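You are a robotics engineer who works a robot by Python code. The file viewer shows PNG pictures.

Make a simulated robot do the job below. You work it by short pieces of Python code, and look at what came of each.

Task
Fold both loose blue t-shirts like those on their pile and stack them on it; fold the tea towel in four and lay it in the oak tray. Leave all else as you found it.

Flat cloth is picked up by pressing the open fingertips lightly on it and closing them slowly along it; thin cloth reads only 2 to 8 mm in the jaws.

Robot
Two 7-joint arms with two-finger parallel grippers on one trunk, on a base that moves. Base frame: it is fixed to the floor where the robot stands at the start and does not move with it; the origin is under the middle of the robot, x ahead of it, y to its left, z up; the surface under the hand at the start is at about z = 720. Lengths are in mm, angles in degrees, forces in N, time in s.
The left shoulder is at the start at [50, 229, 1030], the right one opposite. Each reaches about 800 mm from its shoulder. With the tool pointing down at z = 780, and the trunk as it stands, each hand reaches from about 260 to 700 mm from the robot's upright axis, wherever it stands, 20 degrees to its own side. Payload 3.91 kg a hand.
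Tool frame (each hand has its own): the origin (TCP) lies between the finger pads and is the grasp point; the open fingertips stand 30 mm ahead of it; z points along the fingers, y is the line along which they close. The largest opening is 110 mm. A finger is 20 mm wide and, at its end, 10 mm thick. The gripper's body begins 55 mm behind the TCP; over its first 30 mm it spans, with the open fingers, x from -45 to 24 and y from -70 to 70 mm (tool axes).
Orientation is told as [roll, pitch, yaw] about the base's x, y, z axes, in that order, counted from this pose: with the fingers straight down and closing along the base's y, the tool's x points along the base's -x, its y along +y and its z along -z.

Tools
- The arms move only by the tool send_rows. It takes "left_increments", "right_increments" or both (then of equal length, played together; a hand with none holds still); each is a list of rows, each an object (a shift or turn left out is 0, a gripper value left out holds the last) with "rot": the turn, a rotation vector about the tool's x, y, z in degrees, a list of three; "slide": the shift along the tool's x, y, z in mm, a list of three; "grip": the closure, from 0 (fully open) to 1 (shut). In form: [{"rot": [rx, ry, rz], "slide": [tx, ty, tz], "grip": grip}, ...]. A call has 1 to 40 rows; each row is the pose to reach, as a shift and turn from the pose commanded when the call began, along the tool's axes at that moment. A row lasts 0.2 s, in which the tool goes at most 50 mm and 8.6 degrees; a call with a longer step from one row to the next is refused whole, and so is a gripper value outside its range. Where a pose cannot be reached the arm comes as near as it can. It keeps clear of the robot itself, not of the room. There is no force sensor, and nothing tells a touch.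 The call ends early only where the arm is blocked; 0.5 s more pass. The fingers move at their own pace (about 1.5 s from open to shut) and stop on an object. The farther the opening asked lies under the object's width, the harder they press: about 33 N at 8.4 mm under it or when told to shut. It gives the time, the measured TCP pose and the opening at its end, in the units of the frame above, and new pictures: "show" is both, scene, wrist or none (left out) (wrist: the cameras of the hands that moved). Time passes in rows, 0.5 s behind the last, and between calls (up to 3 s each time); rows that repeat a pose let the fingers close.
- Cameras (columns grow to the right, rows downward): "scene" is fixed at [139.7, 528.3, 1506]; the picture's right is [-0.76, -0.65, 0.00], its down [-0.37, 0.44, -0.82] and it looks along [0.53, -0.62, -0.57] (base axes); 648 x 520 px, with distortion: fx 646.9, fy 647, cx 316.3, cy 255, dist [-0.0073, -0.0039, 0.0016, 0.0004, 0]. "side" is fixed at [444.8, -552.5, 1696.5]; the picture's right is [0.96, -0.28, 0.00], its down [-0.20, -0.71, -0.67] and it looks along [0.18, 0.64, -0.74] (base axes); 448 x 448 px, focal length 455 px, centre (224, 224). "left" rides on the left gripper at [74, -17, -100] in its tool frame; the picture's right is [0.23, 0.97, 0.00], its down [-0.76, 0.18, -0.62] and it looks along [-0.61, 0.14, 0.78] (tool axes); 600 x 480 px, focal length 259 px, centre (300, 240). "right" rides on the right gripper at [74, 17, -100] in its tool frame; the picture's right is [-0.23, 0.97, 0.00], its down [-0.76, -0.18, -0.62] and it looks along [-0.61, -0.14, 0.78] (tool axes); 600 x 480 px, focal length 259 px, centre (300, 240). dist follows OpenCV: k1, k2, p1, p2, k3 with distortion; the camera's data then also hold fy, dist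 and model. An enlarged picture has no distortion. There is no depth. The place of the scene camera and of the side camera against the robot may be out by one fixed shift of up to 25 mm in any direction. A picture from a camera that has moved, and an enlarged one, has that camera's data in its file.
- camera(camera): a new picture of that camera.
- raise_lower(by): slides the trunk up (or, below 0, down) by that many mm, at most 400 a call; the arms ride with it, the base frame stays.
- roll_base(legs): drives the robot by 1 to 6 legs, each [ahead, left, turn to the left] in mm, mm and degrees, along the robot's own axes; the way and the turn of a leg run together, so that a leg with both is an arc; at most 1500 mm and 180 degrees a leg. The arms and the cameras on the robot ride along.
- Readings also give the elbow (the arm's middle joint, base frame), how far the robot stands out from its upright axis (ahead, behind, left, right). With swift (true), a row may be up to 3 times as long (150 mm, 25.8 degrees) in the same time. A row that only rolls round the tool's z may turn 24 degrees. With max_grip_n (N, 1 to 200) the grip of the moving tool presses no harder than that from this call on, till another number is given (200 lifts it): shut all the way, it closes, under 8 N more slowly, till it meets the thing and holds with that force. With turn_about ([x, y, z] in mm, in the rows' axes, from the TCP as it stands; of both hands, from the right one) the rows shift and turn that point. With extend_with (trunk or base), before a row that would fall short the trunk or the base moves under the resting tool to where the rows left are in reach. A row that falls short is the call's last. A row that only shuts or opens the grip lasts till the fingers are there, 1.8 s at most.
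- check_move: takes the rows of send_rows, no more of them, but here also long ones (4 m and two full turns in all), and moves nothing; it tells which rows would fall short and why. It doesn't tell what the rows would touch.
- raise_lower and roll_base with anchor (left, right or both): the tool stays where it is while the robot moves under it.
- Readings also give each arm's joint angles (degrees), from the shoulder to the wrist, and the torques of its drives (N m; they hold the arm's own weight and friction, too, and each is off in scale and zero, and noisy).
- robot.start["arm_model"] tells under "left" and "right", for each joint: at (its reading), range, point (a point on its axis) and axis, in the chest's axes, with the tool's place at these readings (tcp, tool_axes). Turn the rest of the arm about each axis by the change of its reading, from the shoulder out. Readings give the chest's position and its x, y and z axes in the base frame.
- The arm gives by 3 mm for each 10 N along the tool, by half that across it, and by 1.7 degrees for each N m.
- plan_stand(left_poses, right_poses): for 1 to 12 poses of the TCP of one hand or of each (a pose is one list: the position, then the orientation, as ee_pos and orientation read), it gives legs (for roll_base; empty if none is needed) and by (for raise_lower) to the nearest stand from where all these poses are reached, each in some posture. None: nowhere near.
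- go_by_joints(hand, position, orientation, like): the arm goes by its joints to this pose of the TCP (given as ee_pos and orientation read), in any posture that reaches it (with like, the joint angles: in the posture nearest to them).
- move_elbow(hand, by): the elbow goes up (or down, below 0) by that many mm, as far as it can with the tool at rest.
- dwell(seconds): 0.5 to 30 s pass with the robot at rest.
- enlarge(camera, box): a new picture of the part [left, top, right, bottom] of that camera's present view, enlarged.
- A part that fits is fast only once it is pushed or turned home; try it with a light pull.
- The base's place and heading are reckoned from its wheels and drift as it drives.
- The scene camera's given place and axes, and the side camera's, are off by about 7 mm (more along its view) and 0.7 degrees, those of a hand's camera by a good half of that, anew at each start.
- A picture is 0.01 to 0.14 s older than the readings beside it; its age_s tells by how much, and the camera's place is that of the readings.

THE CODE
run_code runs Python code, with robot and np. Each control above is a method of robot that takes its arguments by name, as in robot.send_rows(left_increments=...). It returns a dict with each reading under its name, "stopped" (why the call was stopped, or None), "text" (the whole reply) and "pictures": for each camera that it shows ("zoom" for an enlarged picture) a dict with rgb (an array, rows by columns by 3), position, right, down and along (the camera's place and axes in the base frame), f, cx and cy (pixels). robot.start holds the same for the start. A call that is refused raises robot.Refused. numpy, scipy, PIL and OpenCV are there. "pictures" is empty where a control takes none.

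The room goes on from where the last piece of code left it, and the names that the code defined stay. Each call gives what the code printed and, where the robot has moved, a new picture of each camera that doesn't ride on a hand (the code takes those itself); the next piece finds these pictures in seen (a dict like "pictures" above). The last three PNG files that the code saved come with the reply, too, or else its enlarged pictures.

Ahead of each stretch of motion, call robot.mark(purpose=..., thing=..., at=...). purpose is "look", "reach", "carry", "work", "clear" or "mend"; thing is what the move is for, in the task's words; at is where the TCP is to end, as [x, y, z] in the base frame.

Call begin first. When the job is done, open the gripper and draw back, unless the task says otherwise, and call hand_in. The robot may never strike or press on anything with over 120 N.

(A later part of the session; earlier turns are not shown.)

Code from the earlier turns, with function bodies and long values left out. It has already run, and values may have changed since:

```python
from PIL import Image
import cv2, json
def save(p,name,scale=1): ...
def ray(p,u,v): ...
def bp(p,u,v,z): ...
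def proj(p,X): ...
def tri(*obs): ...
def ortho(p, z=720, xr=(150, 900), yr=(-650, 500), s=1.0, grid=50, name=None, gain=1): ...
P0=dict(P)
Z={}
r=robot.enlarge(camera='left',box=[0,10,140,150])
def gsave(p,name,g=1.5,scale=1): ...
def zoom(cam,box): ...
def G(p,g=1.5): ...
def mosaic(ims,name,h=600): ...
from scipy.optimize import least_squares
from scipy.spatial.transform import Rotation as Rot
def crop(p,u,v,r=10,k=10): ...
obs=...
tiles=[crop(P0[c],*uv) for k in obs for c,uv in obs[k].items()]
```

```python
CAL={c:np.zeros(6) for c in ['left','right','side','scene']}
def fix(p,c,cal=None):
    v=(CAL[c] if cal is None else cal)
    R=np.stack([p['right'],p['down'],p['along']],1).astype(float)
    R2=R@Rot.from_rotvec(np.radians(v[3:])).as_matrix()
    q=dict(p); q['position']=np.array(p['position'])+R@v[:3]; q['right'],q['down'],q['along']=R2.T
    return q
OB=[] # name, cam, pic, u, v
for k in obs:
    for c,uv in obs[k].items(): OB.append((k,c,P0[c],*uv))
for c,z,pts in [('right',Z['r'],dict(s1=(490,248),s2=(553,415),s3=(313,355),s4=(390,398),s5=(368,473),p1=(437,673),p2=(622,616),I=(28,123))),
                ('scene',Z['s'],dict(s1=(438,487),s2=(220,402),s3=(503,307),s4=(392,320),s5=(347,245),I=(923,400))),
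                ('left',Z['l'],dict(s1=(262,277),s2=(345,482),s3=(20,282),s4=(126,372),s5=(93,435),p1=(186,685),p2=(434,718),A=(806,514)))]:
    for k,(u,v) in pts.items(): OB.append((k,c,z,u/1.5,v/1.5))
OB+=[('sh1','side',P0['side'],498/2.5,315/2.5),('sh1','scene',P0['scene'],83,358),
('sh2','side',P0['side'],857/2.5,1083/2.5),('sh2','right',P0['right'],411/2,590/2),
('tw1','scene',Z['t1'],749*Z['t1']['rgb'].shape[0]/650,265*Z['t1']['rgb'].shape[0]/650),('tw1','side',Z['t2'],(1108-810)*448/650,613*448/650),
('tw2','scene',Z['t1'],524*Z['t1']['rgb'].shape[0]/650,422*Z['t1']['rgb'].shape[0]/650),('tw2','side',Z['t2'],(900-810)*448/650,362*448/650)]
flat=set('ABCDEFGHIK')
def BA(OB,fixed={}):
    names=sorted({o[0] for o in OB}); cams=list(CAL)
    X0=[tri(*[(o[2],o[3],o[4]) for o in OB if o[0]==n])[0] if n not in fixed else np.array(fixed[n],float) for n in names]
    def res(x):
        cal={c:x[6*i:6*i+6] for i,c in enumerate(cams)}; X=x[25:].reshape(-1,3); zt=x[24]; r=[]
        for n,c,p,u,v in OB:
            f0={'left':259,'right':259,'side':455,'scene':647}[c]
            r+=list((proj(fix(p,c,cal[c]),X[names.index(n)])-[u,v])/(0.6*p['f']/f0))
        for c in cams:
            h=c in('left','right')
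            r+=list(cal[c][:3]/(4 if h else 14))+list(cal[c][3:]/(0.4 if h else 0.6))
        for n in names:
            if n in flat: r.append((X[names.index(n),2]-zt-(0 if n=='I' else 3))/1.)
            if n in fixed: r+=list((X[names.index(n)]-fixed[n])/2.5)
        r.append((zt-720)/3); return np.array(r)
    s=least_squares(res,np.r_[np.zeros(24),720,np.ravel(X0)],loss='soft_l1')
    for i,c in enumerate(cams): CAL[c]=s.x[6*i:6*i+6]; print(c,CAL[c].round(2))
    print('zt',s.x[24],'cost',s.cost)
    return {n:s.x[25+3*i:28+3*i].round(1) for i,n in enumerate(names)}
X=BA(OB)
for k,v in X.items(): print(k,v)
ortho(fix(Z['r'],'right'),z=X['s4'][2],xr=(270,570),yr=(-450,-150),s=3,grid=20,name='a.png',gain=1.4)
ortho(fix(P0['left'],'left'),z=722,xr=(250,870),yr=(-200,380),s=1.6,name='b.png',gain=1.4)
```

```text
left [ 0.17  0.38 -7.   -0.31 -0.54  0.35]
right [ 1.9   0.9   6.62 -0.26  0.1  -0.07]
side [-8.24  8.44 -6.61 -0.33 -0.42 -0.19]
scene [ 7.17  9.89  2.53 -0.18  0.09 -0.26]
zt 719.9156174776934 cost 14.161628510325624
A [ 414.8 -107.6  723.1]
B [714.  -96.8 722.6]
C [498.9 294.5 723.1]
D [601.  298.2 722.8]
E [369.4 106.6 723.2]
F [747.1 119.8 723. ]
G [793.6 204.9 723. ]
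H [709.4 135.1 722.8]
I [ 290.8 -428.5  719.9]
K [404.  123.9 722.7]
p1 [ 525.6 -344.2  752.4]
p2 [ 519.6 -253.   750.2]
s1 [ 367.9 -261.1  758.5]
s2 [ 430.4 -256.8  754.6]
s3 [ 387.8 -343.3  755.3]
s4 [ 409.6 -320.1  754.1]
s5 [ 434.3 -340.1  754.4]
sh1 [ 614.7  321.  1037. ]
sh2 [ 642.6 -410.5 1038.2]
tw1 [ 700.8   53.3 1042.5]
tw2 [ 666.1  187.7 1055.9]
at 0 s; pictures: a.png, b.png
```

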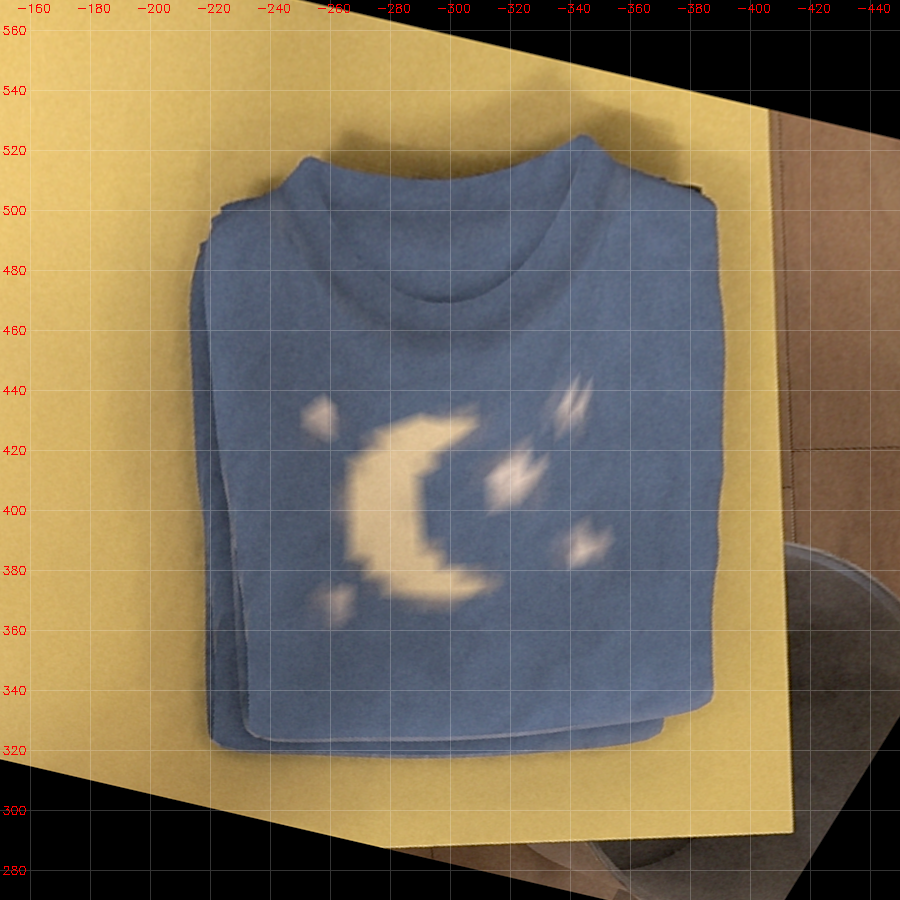

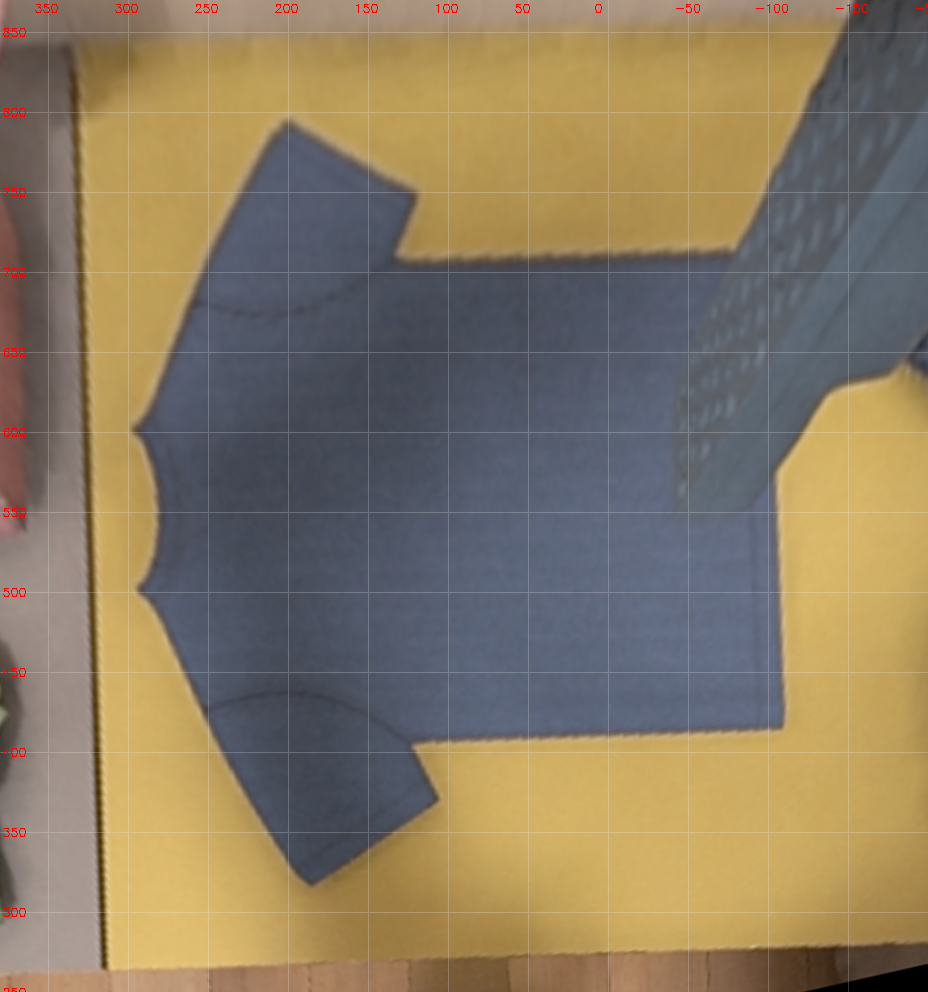

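```python
from scipy.interpolate import PchipInterpolator
from scipy.spatial.transform import Slerp
R0=np.diag([-1.,1,-1]); HS=('left','right')
def Rm(rpy): return Rot.from_euler('xyz',rpy,degrees=True).as_matrix()@R0
def rpy(R): return Rot.from_matrix(R@R0.T).as_euler('xyz',degrees=True)
def ori(yaw=0,tilt=0,az=0):
    # yaw: turn of the closing line; then lean so that the fingers point by tilt toward azimuth az
    a=np.radians(az); ax=np.array([np.sin(a),-np.cos(a),0])
    return Rot.from_rotvec(ax*np.radians(tilt)).as_matrix()@Rm([0,0,yaw])
ST=dict(robot.start); CMD={}; GR={'left':0.,'right':0.}
def meas(h): return np.array(ST[h+'_ee_pos'],float),Rm(ST[h+'_orientation'])
def sync(hs=HS):
    for h in hs: CMD[h]=meas(h)
sync()
def tcp(tip,R): return np.array(tip,float)-30*R[:,2]
def tipof(h,cmd=False):
    p,R=CMD[h] if cmd else meas(h); return p+30*R[:,2]
def gw(w): return float(np.clip(1-w/110.,0,1))
def show(r=None):
    r=r or ST
    print('t',r['time'],'stopped',r['stopped'],'base',r.get('robot x, y, heading'),'chest',r.get('chest position'))
    for h in HS:
        print(' ',h,'tip',tipof(h).round(1),'rpy',r[h+'_orientation'],'w',r[h+'_width'],'err',(meas(h)[0]-CMD[h][0]).round(1),'elb',r[h+'_elbow'])
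        print('     q',r[h+'_joint angles'],'tq',r[h+'_joint torques'])
def path(h,keys,start=None):
    # keys: (row, tip position or None, R or None, width or None); smooth through the keys
    p,R=start or CMD[h]; T=[0];Ps=[p+30*R[:,2]];Rs=[R];Gs=[GR[h]]
    for n,q,Q,w in keys:
        T.append(n);Ps.append(Ps[-1] if q is None else np.array(q,float));Rs.append(Rs[-1] if Q is None else Q);Gs.append(Gs[-1] if w is None else gw(w))
    T=np.array(T,float);t=np.arange(1,int(T[-1])+1)
    Te=np.r_[-1,T,T[-1]+1]
    pad=lambda A:np.array([A[0]]+list(A)+[A[-1]])
    pp=PchipInterpolator(Te,pad(Ps))(t)
    ang=np.r_[0,np.cumsum([Rot.from_matrix(Rs[i].T@Rs[i+1]).magnitude()+1e-6 for i in range(len(Rs)-1)])]
    a=0.5*PchipInterpolator(Te,pad(ang))(t)+0.5*np.interp(t,T,ang)
    RR=Slerp(ang,Rot.from_matrix(np.array(Rs)))(np.clip(a,0,ang[-1])).as_matrix()
    gg=np.interp(t,T,Gs)
    return [(tcp(pp[i],RR[i]),RR[i],float(gg[i])) for i in range(len(t))]
def rows(h,pth):
    p0,Q0=CMD[h]
    return [dict(slide=[float(x) for x in Q0.T@(p-p0)],rot=[float(x) for x in Rot.from_matrix(Q0.T@R).as_rotvec(degrees=True)],grip=g) for p,R,g in pth]
def prep(left,right):
    d={h:(path(h,k) if len(k[0])==4 else list(k)) for h,k in (('left',left),('right',right)) if k}
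    n=max(len(v) for v in d.values())
    for v in d.values(): v+= [v[-1]]*(n-len(v))
    return d,n
def steps(d):
    for h,v in d.items():
        w=[CMD[h]]+[(a,b) for a,b,_ in v]
        print(h,'rows',len(v),'max step',round(max(np.linalg.norm(w[i+1][0]-w[i][0]) for i in range(len(v))),1),'max turn',round(max(np.degrees(Rot.from_matrix(w[i][1].T@w[i+1][1]).magnitude()) for i in range(len(v))),1))
def chk(left=None,right=None):
    d,n=prep(left,right); steps(d)
    ix=list(range(n)) if n<=40 else list(np.unique(np.linspace(0,n-1,40).round().astype(int)))
    r=robot.check_move(**{h+'_increments':rows(h,[v[i] for i in ix]) for h,v in d.items()}); print(r['text'][:1500]); return r
def upd(r):
    ST.update({k:v for k,v in r.items() if k!='pictures'})
def go(left=None,right=None,quiet=False,**kw):
    d,n=prep(left,right)
    for i in range(0,n,40):
        r=robot.send_rows(**{h+'_increments':rows(h,v[i:i+40]) for h,v in d.items()},**kw); upd(r)
        bad=r['stopped'] is not None
        for h,v in d.items():
            p,R,g=v[i:i+40][-1]; CMD[h]=(p,R); GR[h]=g
            if np.linalg.norm(meas(h)[0]-p)>15: bad=True
        if bad:
            print('!!!',r['text']); show(); sync(); raise RuntimeError('move fell short')
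    if not quiet: show()
    return r
def cam(c): return fix(robot.camera(camera=c)['pictures'][c],c)
def zm(c,box): return fix(zoom(c,box),c)
def mark(purpose,thing,at): robot.mark(purpose=purpose,thing=thing,at=[float(x) for x in at])
AM=robot.start['arm_model']
def fk(h,q,chest=None):
    m=AM[h]; R=np.eye(3); t=np.zeros(3); pts=[]
    for i in range(7):
        a=np.array(m['axis'][i]);a/=np.linalg.norm(a); p=np.array(m['point'][i]); pts.append(R@p+t)
        Ri=Rot.from_rotvec(a*np.radians(q[i]-m['at'][i])).as_matrix()
        t=R@(p-Ri@p)+t; R=R@Ri
    C=np.array(ST['chest axes']).T if chest is None else chest[1]; c=np.array(ST['chest position']) if chest is None else np.array(chest[0])
    return C@(R@np.array(m['tcp'])+t)+c, C@R@np.array(m['tool_axes']).T, np.array(pts)@C.T+c
L=[(16,(352,152,800),ori(0,10),55)]; Rr=[(16,(415,-87,800),ori(0,28),55)]
r=chk(L,Rr); print({k:v for k,v in r.items() if k!='text'})
```

```text
left rows 16 max step 33.6 max turn 0.8
right rows 16 max step 40.7 max turn 2.2
every row is in reach
{'stopped': None, 'every row is in reach': '', 'pictures': {}}
at 0 s; pictures: scene, side
```

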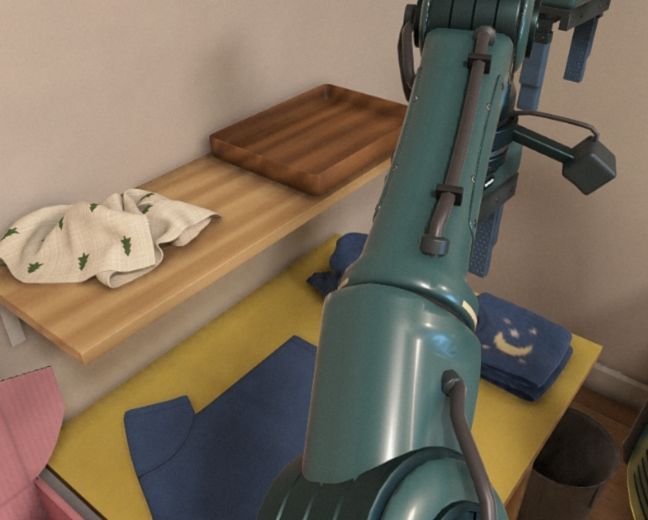

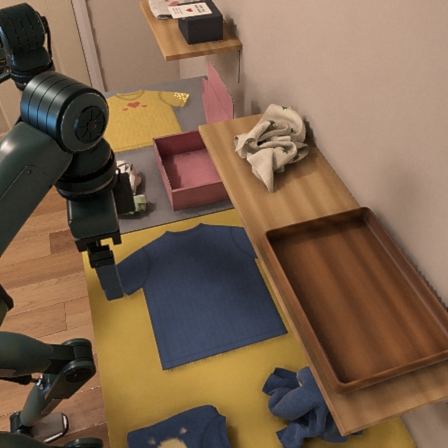

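```python
mark('reach','flat blue t-shirt, near sleeve and hem corner',(347,165,750))
go([(15,(347,165,775),ori(2,10),50)],[(15,(424,-84,775),ori(2,28),50)])
Pl,Pr=cam('left'),cam('right')
mosaic([G(Pl,1.3),G(Pr,1.3)],'a.png',720)
a=ortho(Pl,z=723,xr=(270,520),yr=(40,320),s=3,grid=20,gain=1.3);b=ortho(Pr,z=723,xr=(320,570),yr=(-220,60),s=3,grid=20,gain=1.3)
mosaic([a,b],'b.png',750)
for h in HS: print(fk(h,ST[h+'_joint angles'])[0].round(1),meas(h)[0])
```

```text
t 3.6 stopped None base [4.0, 0.2, 0.0] chest [-0.0, -0.1, 1029.7]
  left tip [347.  165.1 775.1] rpy [-0.3, -10.0, 2.0] w 49.7 err [0.  0.1 0.1] elb [265.0, 444.0, 1094.0]
     q [109.3, 47.1, -119.6, 135.2, 77.9, -69.6, 90.6] tq [10.04, -0.57, 6.44, -0.6, -0.19, 0.06, -0.19]
  right tip [423.9 -83.8 774.6] rpy [-0.8, -27.9, 2.2] w 49.7 err [-0.   0.1 -0.4] elb [319.2, -322.0, 1153.1]
     q [117.1, 20.3, -130.3, 125.9, -117.4, 58.5, -68.2] tq [11.8, -0.65, 4.51, -1.99, -0.32, 0.31, 0.07]
[342.3 165.1 804.9] [341.8 165.1 804.6]
[409.9 -83.8 800.9] [409.9 -83.9 801.1]
at 4 s; pictures: scene, side, a.png, b.png
```

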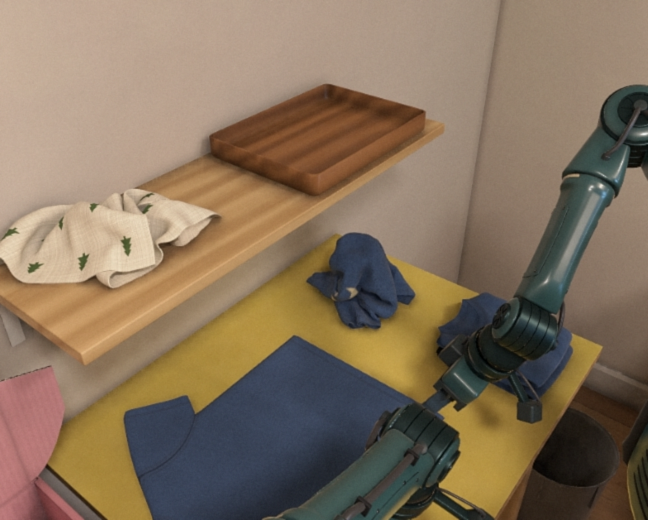

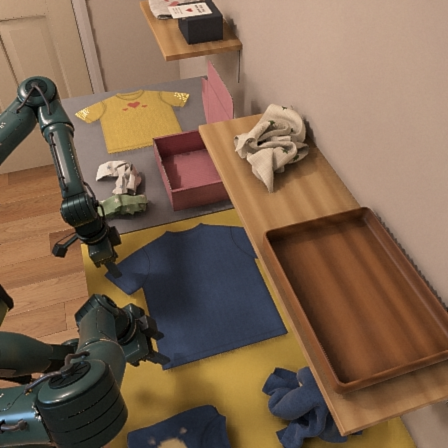

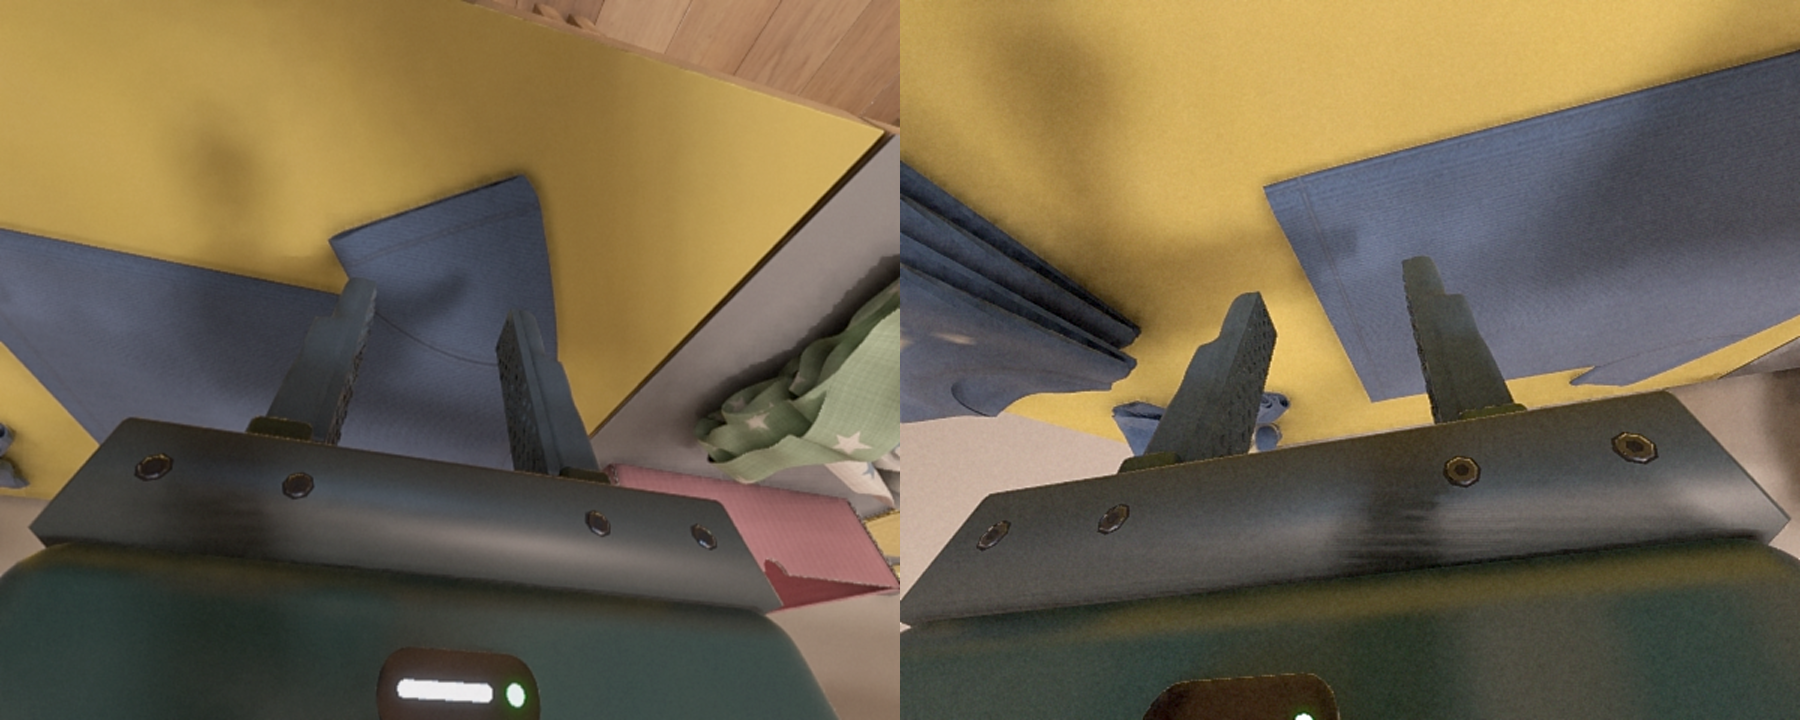

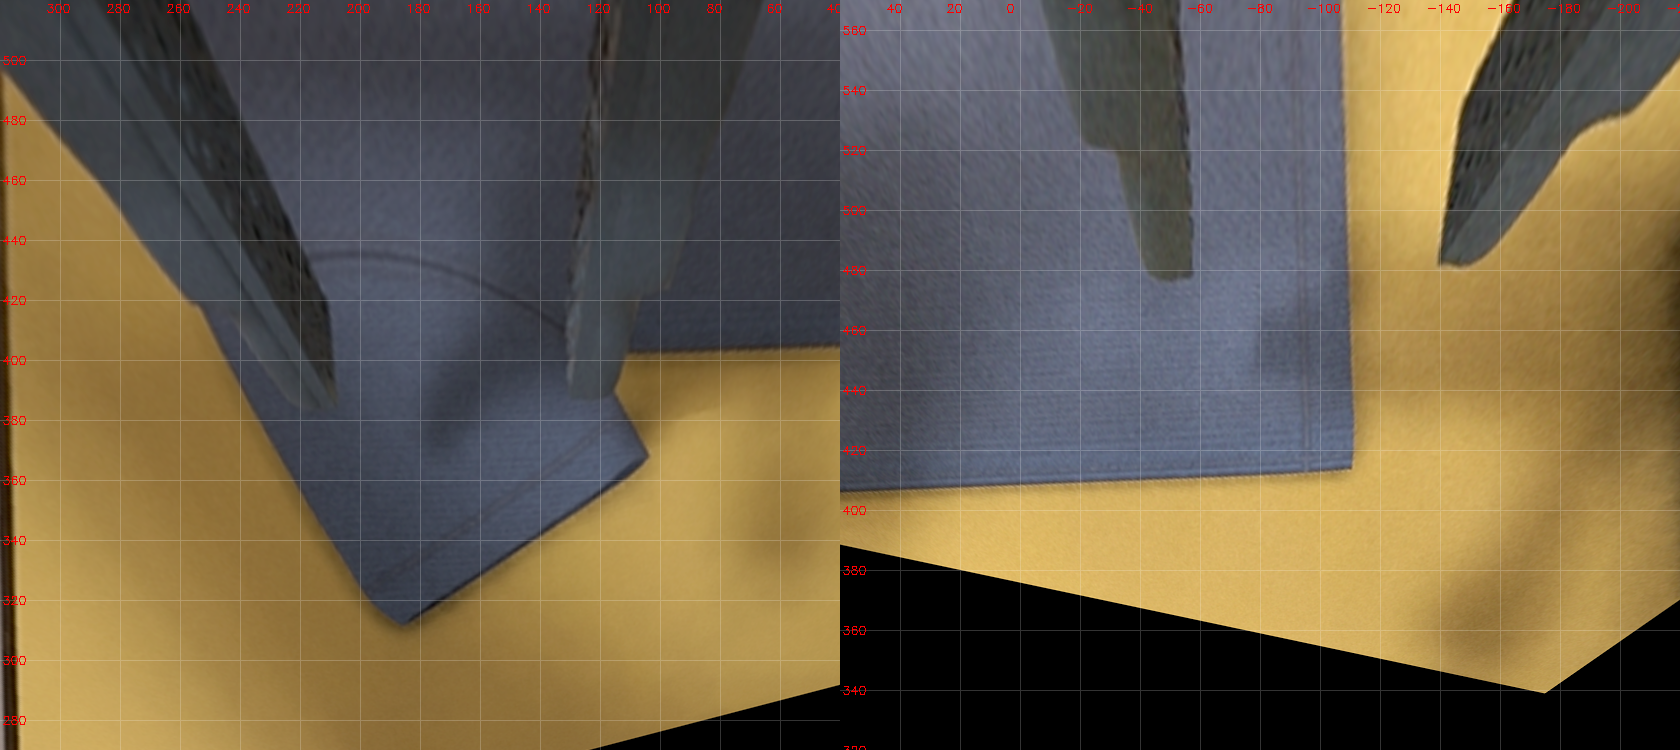

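```python
def raw(c): return robot.camera(camera=c)['pictures'][c]
P1={c:raw(c) for c in ['left','right','side','scene']}
def fing(h,w=None,pose=None):
    p,R=pose or meas(h); w=ST[h+'_width'] if w is None else w
    return {(sx,sy):p+R@np.array([10*sx,sy*w/2,30]) for sx in(1,-1) for sy in(1,-1)}
tiles=[]
for h in HS:
    s0=(np.array(robot.start[h+'_ee_pos']),Rm(robot.start[h+'_orientation']))
    for pic,F in ((P0[h],fing(h,110,s0)),(P1[h],fing(h))):
        for sy in(-1,1):
            u,v=proj(pic,F[(1,sy)]); t=crop(pic,u,v,15,7)
            u2,v2=proj(fix(pic,h),F[(1,sy)]); cv2.drawMarker(t,(int(105+7*(u2-u)),int(105+7*(v2-v))),(0,255,0),cv2.MARKER_CROSS,10,1)
            tiles.append(t)
Image.fromarray(np.hstack(tiles)).save('a.png')
def overlay(p,hs=HS,g=1.5):
    im=G(p,g).copy()
    for h in hs:
        for X_ in fing(h).values():
            u,v=proj(p,X_)
            if abs(u)<3000 and abs(v)<3000: cv2.circle(im,(int(round(u)),int(round(v))),2,(255,0,0),-1)
    return im
mosaic([overlay(zm('side',[90,240,150,300])),overlay(zm('side',[130,320,190,380])),overlay(zm('scene',[390,375,460,435]))],'b.png',520)
```

```text
at 4 s; pictures: a.png, b.png
```

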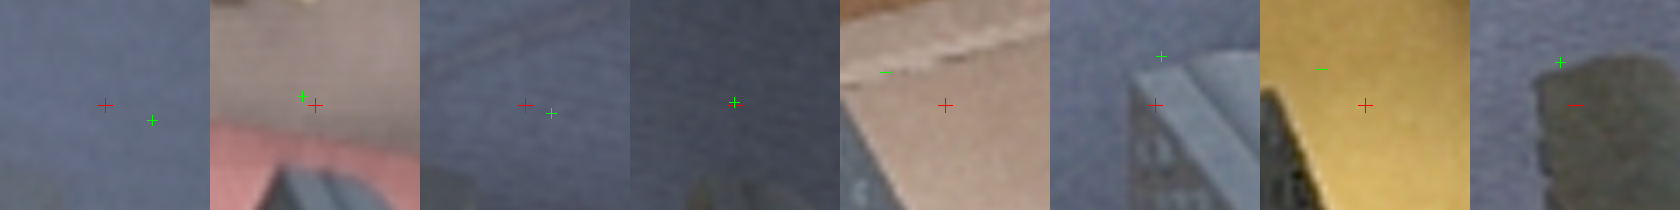

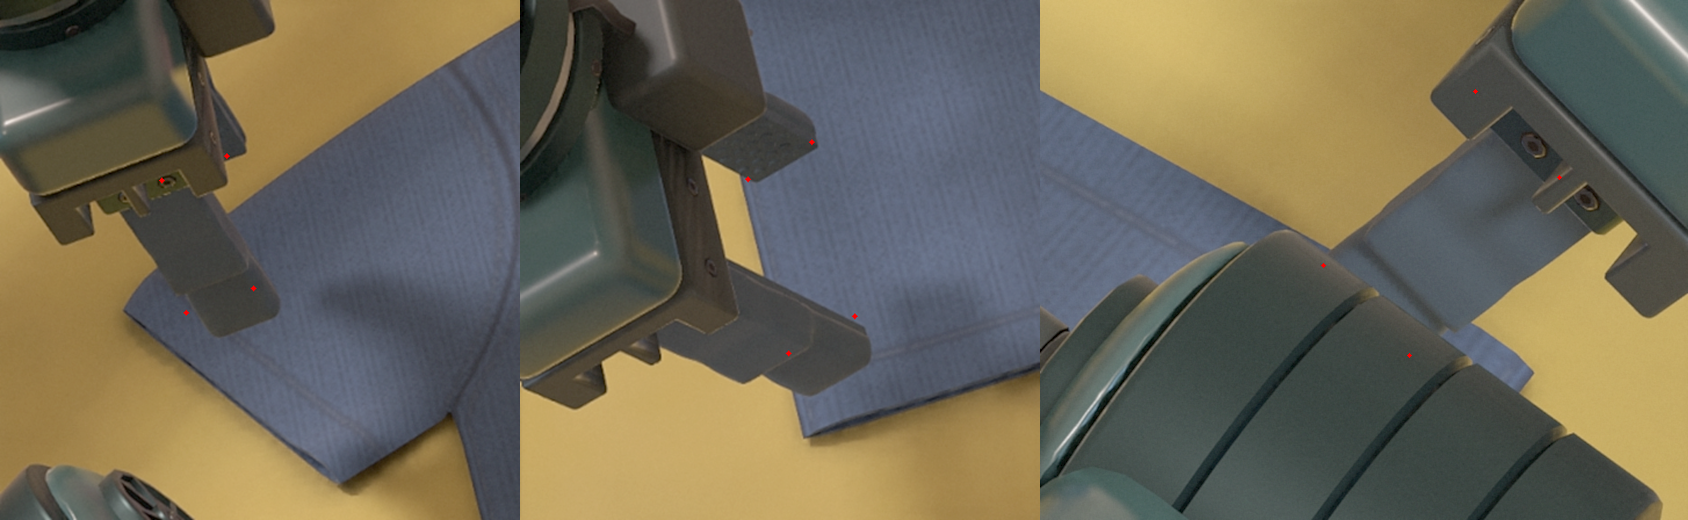

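```python
def gridcrop(p,u,v,r=25,k=8,g=1.8):
    u=int(u);v=int(v)
    M=np.array([[k,0,(r-u)*k],[0,k,(r-v)*k]],float)
    im=cv2.warpAffine(G(p,g),M,(2*r*k,2*r*k),flags=cv2.INTER_CUBIC)
    for a in range((u-r)//10*10+10,u+r,10):
        cv2.line(im,((a-u+r)*k,0),((a-u+r)*k,2*r*k),(255,255,255),1);cv2.putText(im,str(a),((a-u+r)*k+2,12),0,0.45,(255,0,0),1)
    for a in range((v-r)//10*10+10,v+r,10):
        cv2.line(im,(0,(a-v+r)*k),(2*r*k,(a-v+r)*k),(255,255,255),1);cv2.putText(im,str(a),(2,(a-v+r)*k-2),0,0.45,(255,0,0),1)
    return im
t=[gridcrop(P0['left'],188,185),gridcrop(P0['left'],388,230),gridcrop(P1['left'],243,195),gridcrop(P1['left'],342,218),
   gridcrop(P0['right'],190,218),gridcrop(P0['right'],402,172),gridcrop(P1['right'],238,208),gridcrop(P1['right'],343,182)]
Image.fromarray(np.vstack([np.hstack(t[:4]),np.hstack(t[4:])])).save('a.png')
t=[gridcrop(P1['left'],225,162),gridcrop(P1['left'],350,122),gridcrop(P1['right'],245,128),gridcrop(P1['right'],313,262)]
Image.fromarray(np.hstack(t)).save('b.png')
for h in HS:
    s0=(np.array(robot.start[h+'_ee_pos']),Rm(robot.start[h+'_orientation']))
    for pic,F in ((P0[h],fing(h,110,s0)),(P1[h],fing(h))): print(h,{k:proj(pic,v).round(1) for k,v in F.items()})
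```

```text
left {(1, 1): array([393.3, 206.6]), (1, -1): array([199.9, 165.2]), (-1, 1): array([379.1, 233.2]), (-1, -1): array([200.1, 198. ])}
left {(1, 1): array([344.7, 195.5]), (1, -1): array([257.5, 176.9]), (-1, 1): array([333.8, 223.6]), (-1, -1): array([253.1, 207.8])}
right {(1, 1): array([398.3, 164.2]), (1, -1): array([202.8, 205.7]), (-1, 1): array([398.2, 197.5]), (-1, -1): array([217.3, 232.7])}
right {(1, 1): array([340. , 177.4]), (1, -1): array([252., 196.]), (-1, 1): array([344.5, 208.6]), (-1, -1): array([263.1, 224.4])}
at 4 s; pictures: a.png, b.png
```

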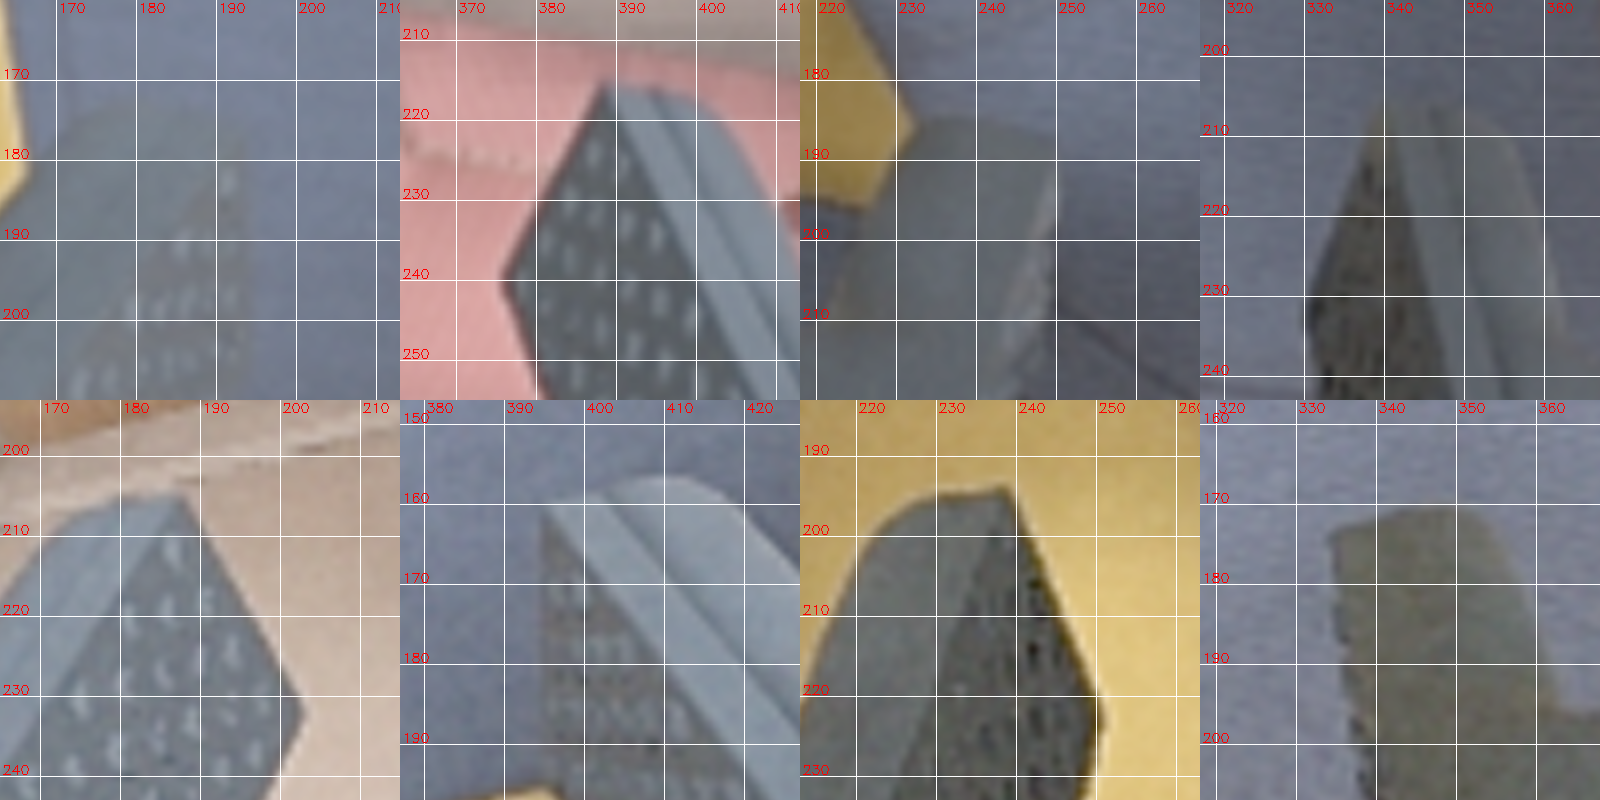

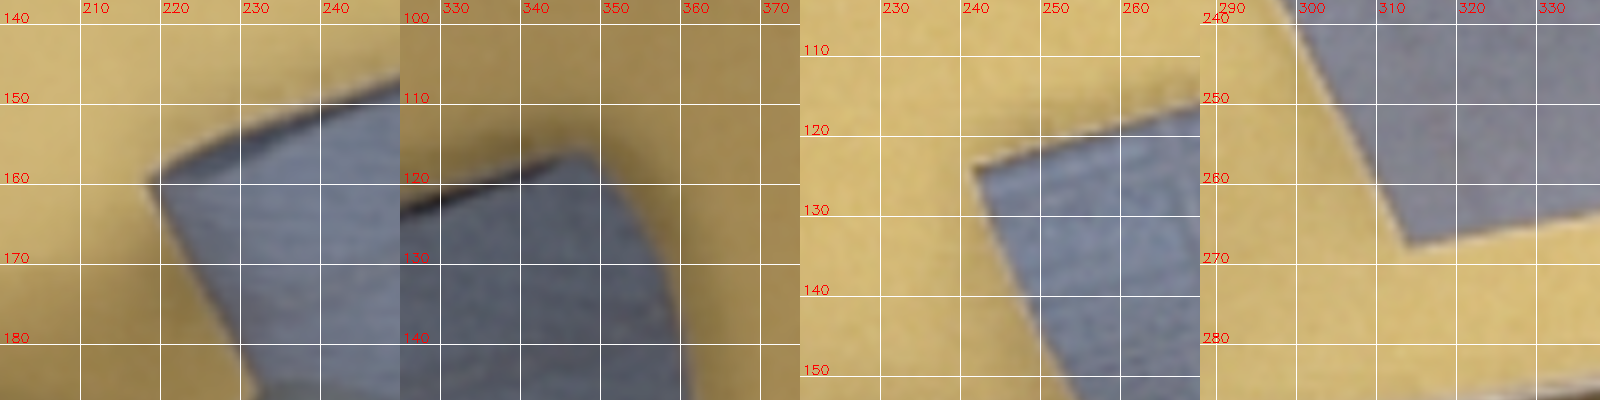

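```python
OB2=[(n,c,p,u+0.5,v+0.5) if (p is P0.get(c) and n in flat) else (n,c,p,u,v) for n,c,p,u,v in OB]
OB2+=[('E','left',P1['left'],219,160),('A','right',P1['right'],242,124.3),('B','right',P1['right'],314,268.5),('M','left',P1['left'],347.5,116),('M','left',P0['left'],312,92)]
flat=set('ABCDEFGHIKM')
FO=[]
for h,pic,pose,w,d in [('left',P0['left'],0,110,{(1,-1):(194,177),(1,1):(388.5,215.5),(-1,1):(375.5,240.5)}),('left',P1['left'],1,49.7,{(1,-1):(250.5,188),(1,1):(339,205.7),(-1,1):(329.7,232)}),
  ('right',P0['right'],0,110,{(1,-1):(187.5,204.7),(-1,-1):(203,232.5),(1,1):(394.5,160)}),('right',P1['right'],1,49.7,{(1,-1):(239,193.7),(-1,-1):(251,223),(1,1):(333.7,174)})]:
    F=fing(h,w,(np.array(robot.start[h+'_ee_pos']),Rm(robot.start[h+'_orientation'])) if pose==0 else None)
    for k,uv in d.items(): FO.append((h,pic,F[k],np.array(uv)+0.5))
def BA(OB):
    names=sorted({o[0] for o in OB}); cams=list(CAL)
    X0=[tri(*[(o[2],o[3],o[4]) for o in OB if o[0]==n])[0] for n in names]
    key=lambda p:tuple(np.round(p['position']))
    poses=sorted({key(o[2]) for o in OB if o[1] in HS}); npz=len(poses)
    def res(x):
        cal={c:x[6*i:6*i+6] for i,c in enumerate(cams)}; zt=x[24]; E=x[25:25+6*npz].reshape(-1,6); X=x[25+6*npz:].reshape(-1,3); r=[]
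        for n,c,p,u,v in OB:
            f0={'left':259,'right':259,'side':455,'scene':647}[c]
            cc=cal[c]+(E[poses.index(key(p))] if c in HS else 0)
            r+=list((proj(fix(p,c,cc),X[names.index(n)])-[u,v])/(0.5*p['f']/f0))
        for h,pic,F,uv in FO: r+=list((proj(fix(pic,h,cal[h]),F)-uv)/1.0)
        for c in cams:
            h=c in HS
            r+=list(cal[c][:3]/(4 if h else 14))+list(cal[c][3:]/(0.4 if h else 0.6))
        r+=list((E/[2,2,2,.25,.25,.25]).ravel())
        for n in names:
            if n in flat: r.append((X[names.index(n),2]-zt-(0 if n=='I' else 2))/1.)
        r.append((zt-720)/8); return np.array(r)
    s=least_squares(res,np.r_[np.zeros(24),720,np.zeros(6*npz),np.ravel(X0)],loss='soft_l1')
    for i,c in enumerate(cams): CAL[c]=s.x[6*i:6*i+6]; print(c,CAL[c].round(2))
    print('zt',s.x[24],'cost',s.cost); print(poses,s.x[25:25+6*npz].reshape(-1,6).round(1))
    return {n:s.x[25+6*npz+3*i:28+6*npz+3*i].round(1) for i,n in enumerate(names)}
X=BA(OB2)
for k,v in X.items(): print(k,v)
print([(proj(fix(p,h),F)-uv).round(1) for h,p,F,uv in FO])
```

```text
left [ 5.03 -6.55 -0.14 -0.29 -0.88  0.29]
right [ 4.79 -0.23  8.95  0.18  0.07 -0.16]
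side [-1.018e+01  8.430e+00 -1.950e+00 -4.000e-01 -4.900e-01 -1.000e-02]
scene [10.25 14.39  0.71 -0.11  0.02 -0.16]
zt 717.4160165305337 cost 27.54135121025488
[(np.float64(239.0), np.float64(146.0), np.float64(1289.0)), (np.float64(252.0), np.float64(146.0), np.float64(891.0)), (np.float64(298.0), np.float64(-69.0), np.float64(854.0)), (np.float64(306.0), np.float64(-155.0), np.float64(1354.0))] [[ 0.1  0.4 -2.  -0.1 -0.1 -0.1]
 [-0.8  3.3  0.5 -0.1 -0.1  0. ]
 [ 0.1 -2.3 -0.6  0.2  0.2 -0.1]
 [ 0.1 -0.2  1.1 -0.  -0.2  0. ]]
A [ 412.3 -105.9  719.8]
B [710.6 -96.4 719.3]
C [496.8 294.7 719.7]
D [598.6 298.1 719.2]
E [367.6 108.2 719.7]
F [744.2 120.3 719.6]
G [791.  205.4 719.4]
H [706.5 135.7 719.2]
I [ 287.3 -427.   717.1]
K [402.  125.2 719.2]
M [313.  187.9 719.2]
p1 [ 521.  -342.1  751.5]
p2 [ 515.6 -251.6  748.2]
s1 [ 364.7 -259.7  755.9]
s2 [ 427.  -255.4  752.2]
s3 [ 384.4 -341.7  753. ]
s4 [ 406.1 -318.5  751.9]
s5 [ 430.7 -338.5  752.4]
sh1 [ 612.2  321.7 1034.1]
sh2 [ 639.5 -407.6 1034.6]
tw1 [ 697.6   54.  1040.4]
tw2 [ 663.3  188.3 1053.5]
[array([ 0.1, -0.2]), array([-0. , -0.1]), array([-0.6,  0.9]), array([ 1.1, -0.5]), array([ 0.2, -0.8]), array([-0.5,  0.3]), array([-0.5, -0.7]), array([0.5, 0.2]), array([ 0.2, -0. ]), array([0.1, 0. ]), array([0.8, 1. ]), array([-1.2,  0. ])]
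at 4 s; pictures: none, as the robot has not moved
```

```python
def jac(h,q):
    p0,R_,_=fk(h,q); J=np.zeros((3,7))
    for i in range(7):
        q2=list(q);q2[i]+=0.1; p,R,_=fk(h,q2); J[:,i]=((p+30*R[:,2])-(p0+30*R_[:,2]))/np.radians(0.1)/1000
    return J
def force(h,tq0):
    J=jac(h,ST[h+'_joint angles']); d=np.array(ST[h+'_joint torques'])-tq0
    return -np.linalg.lstsq(J.T,d,rcond=None)[0]
def low(R): return 9.5*abs(R[2,0])
def at(x,y,z,R): return (x,y,z+low(R))
RL,RR=ori(2,10),ori(2,28)
mark('reach','flat blue t-shirt, near sleeve and hem corner',(345,165,748))
go([(5,at(346,165,725,RL),RL,50)],[(5,at(428,-83,725,RR),RR,50)])
tq0={h:np.array(ST[h+'_joint torques']) for h in HS}
zz={'left':725,'right':725}; done=set()
for k in range(4):
    kw={}
    for h,(x,y,R) in dict(left=(346,165,RL),right=(428,-83,RR)).items():
        if h not in done: zz[h]-=3; kw[h]=[(1,at(x,y,zz[h],R),R,50)]
    if not kw: break
    go(quiet=True,**kw)
    for h in HS:
        e=tipof(h)-tipof(h,True); F=force(h,tq0[h]); print(h,zz[h],e.round(1),F.round(1))
        if e[2]>1.2 or F[2]>6: done.add(h)
show()
mosaic([G(cam('left'),1.3),G(cam('right'),1.3)],'a.png',720)
```

```text
t 5.0 stopped None base [4.0, 0.2, 0.0] chest [-0.0, -0.0, 1030.0]
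  left tip [346.  165.6 726.8] rpy [-0.3, -9.9, 2.0] w 49.7 err [0.  0.6 0.2] elb [277.8, 436.1, 1071.1]
     q [103.1, 44.9, -124.4, 133.1, 68.4, -65.5, 94.3] tq [10.65, -0.31, 6.12, 0.72, -0.31, 0.05, -0.1]
  right tip [428.2 -82.7 728.9] rpy [-1.0, -27.9, 2.3] w 49.7 err [ 0.3  0.3 -0.5] elb [337.0, -321.0, 1107.0]
     q [107.6, 20.0, -130.6, 122.4, -125.9, 60.6, -66.3] tq [11.76, -0.42, 4.25, -1.17, -0.39, 0.23, 0.14]
left 722 [-0.2  0.6  0.1] [-0.3  0.5 -0.5]
right 722 [0.  0.5 0.6] [1.1 0.8 0.8]
left 719 [-0.4  0.8  0.5] [ 0.2  0.4 -0.1]
right 719 [0.1 0.8 3.2] [-1.4  0.3  8.2]
left 716 [-0.   0.1  2.9] [0.3 0.8 8.4]
right 719 [0.1 0.7 3.2] [-0.7 -0.1  7. ]
t 6.6 stopped None base [4.0, 0.2, 0.0] chest [-0.6, 0.1, 1029.7]
  left tip [346.  165.1 720.6] rpy [-0.1, -10.1, 1.9] w 49.7 err [-0.1  0.   2.9] elb [280.0, 434.0, 1067.0]
     q [102.0, 44.4, -124.6, 132.7, 67.1, -65.4, 94.8] tq [8.0, -0.45, 4.17, 0.77, -0.14, 0.32, 0.0]
  right tip [428.1 -82.3 726.6] rpy [-0.6, -28.1, 2.2] w 49.7 err [0.1 0.5 3.2] elb [337.0, -325.9, 1098.8]
     q [106.0, 21.1, -129.4, 122.3, -126.9, 61.5, -67.1] tq [9.19, -0.56, 2.57, -1.05, -0.03, 0.16, 0.1]
at 7 s; pictures: scene, side, a.png
```

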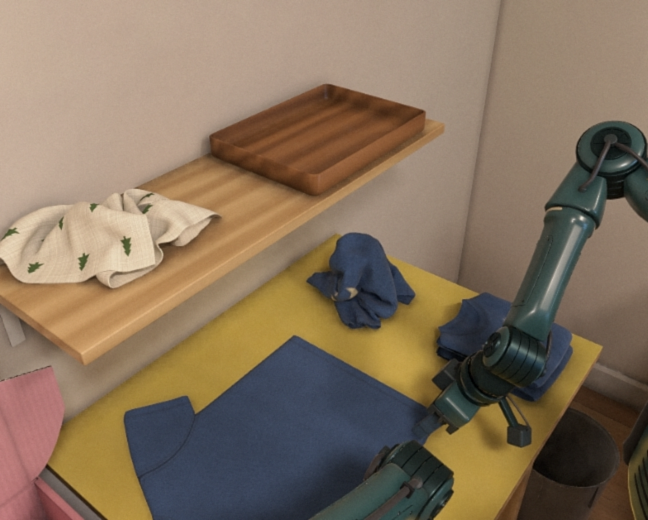

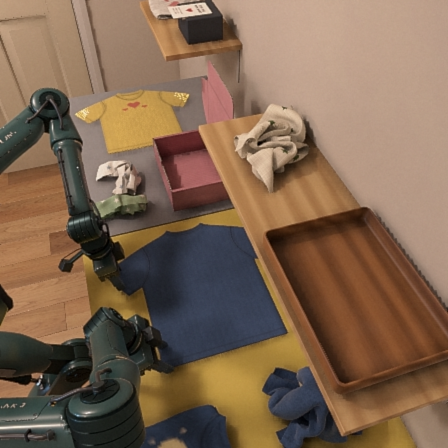

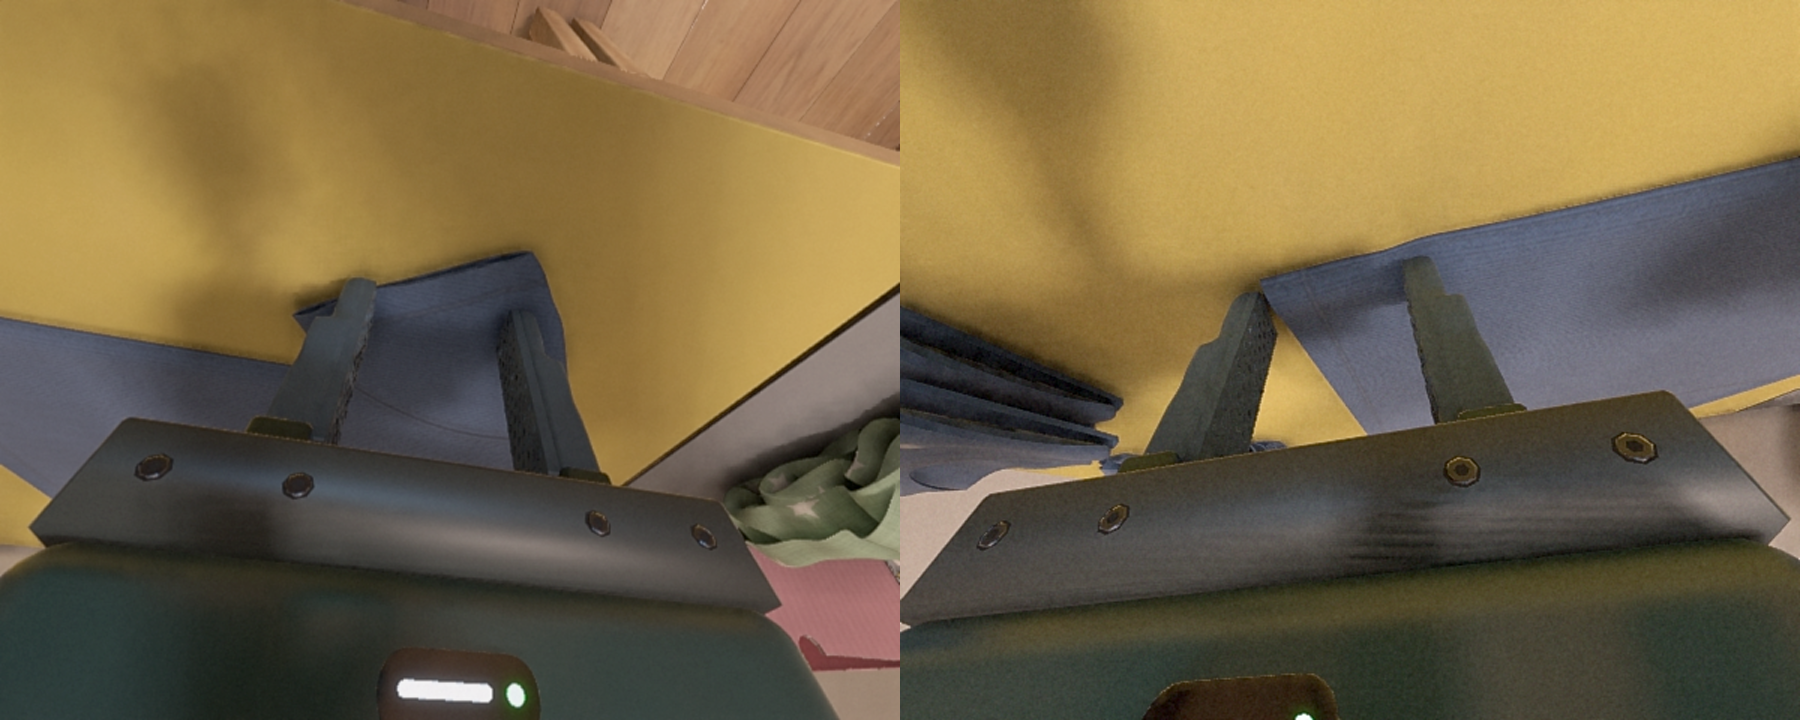

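```python
ZT={'left':719.,'right':722.}
go([(9,None,None,0),(11,None,None,0)],[(9,None,None,0),(11,None,None,0)])
def wrist(name='a.png',box=(170,90,430,298),hs=HS,g=1.6):
    mosaic([G(zoom(h,box),g) for h in hs],name,620)
wrist()
mosaic([G(zoom('side',[85,215,295,385]),1.5)],'b.png',800)
```

```text
t 14.8 stopped None base [4.0, 0.2, 0.0] chest [-0.5, 0.1, 1029.6]
  left tip [346.5 164.8 720.7] rpy [-0.2, -10.4, 2.1] w 3.4 err [ 0.3 -0.3  3. ] elb [279.9, 434.2, 1066.0]
     q [101.9, 44.5, -124.5, 132.8, 66.6, -65.5, 95.3] tq [8.18, -0.61, 3.83, 0.82, 0.31, 0.0, -0.09]
  right tip [428.3 -81.9 726.9] rpy [-0.9, -28.2, 2.2] w 6.0 err [0.2 1.  3.4] elb [338.0, -324.1, 1098.0]
     q [105.9, 20.7, -129.3, 122.2, -126.9, 62.0, -66.8] tq [9.18, -0.26, 2.25, -0.91, 0.09, 0.15, 0.1]
at 15 s; pictures: scene, side, a.png, b.png
```

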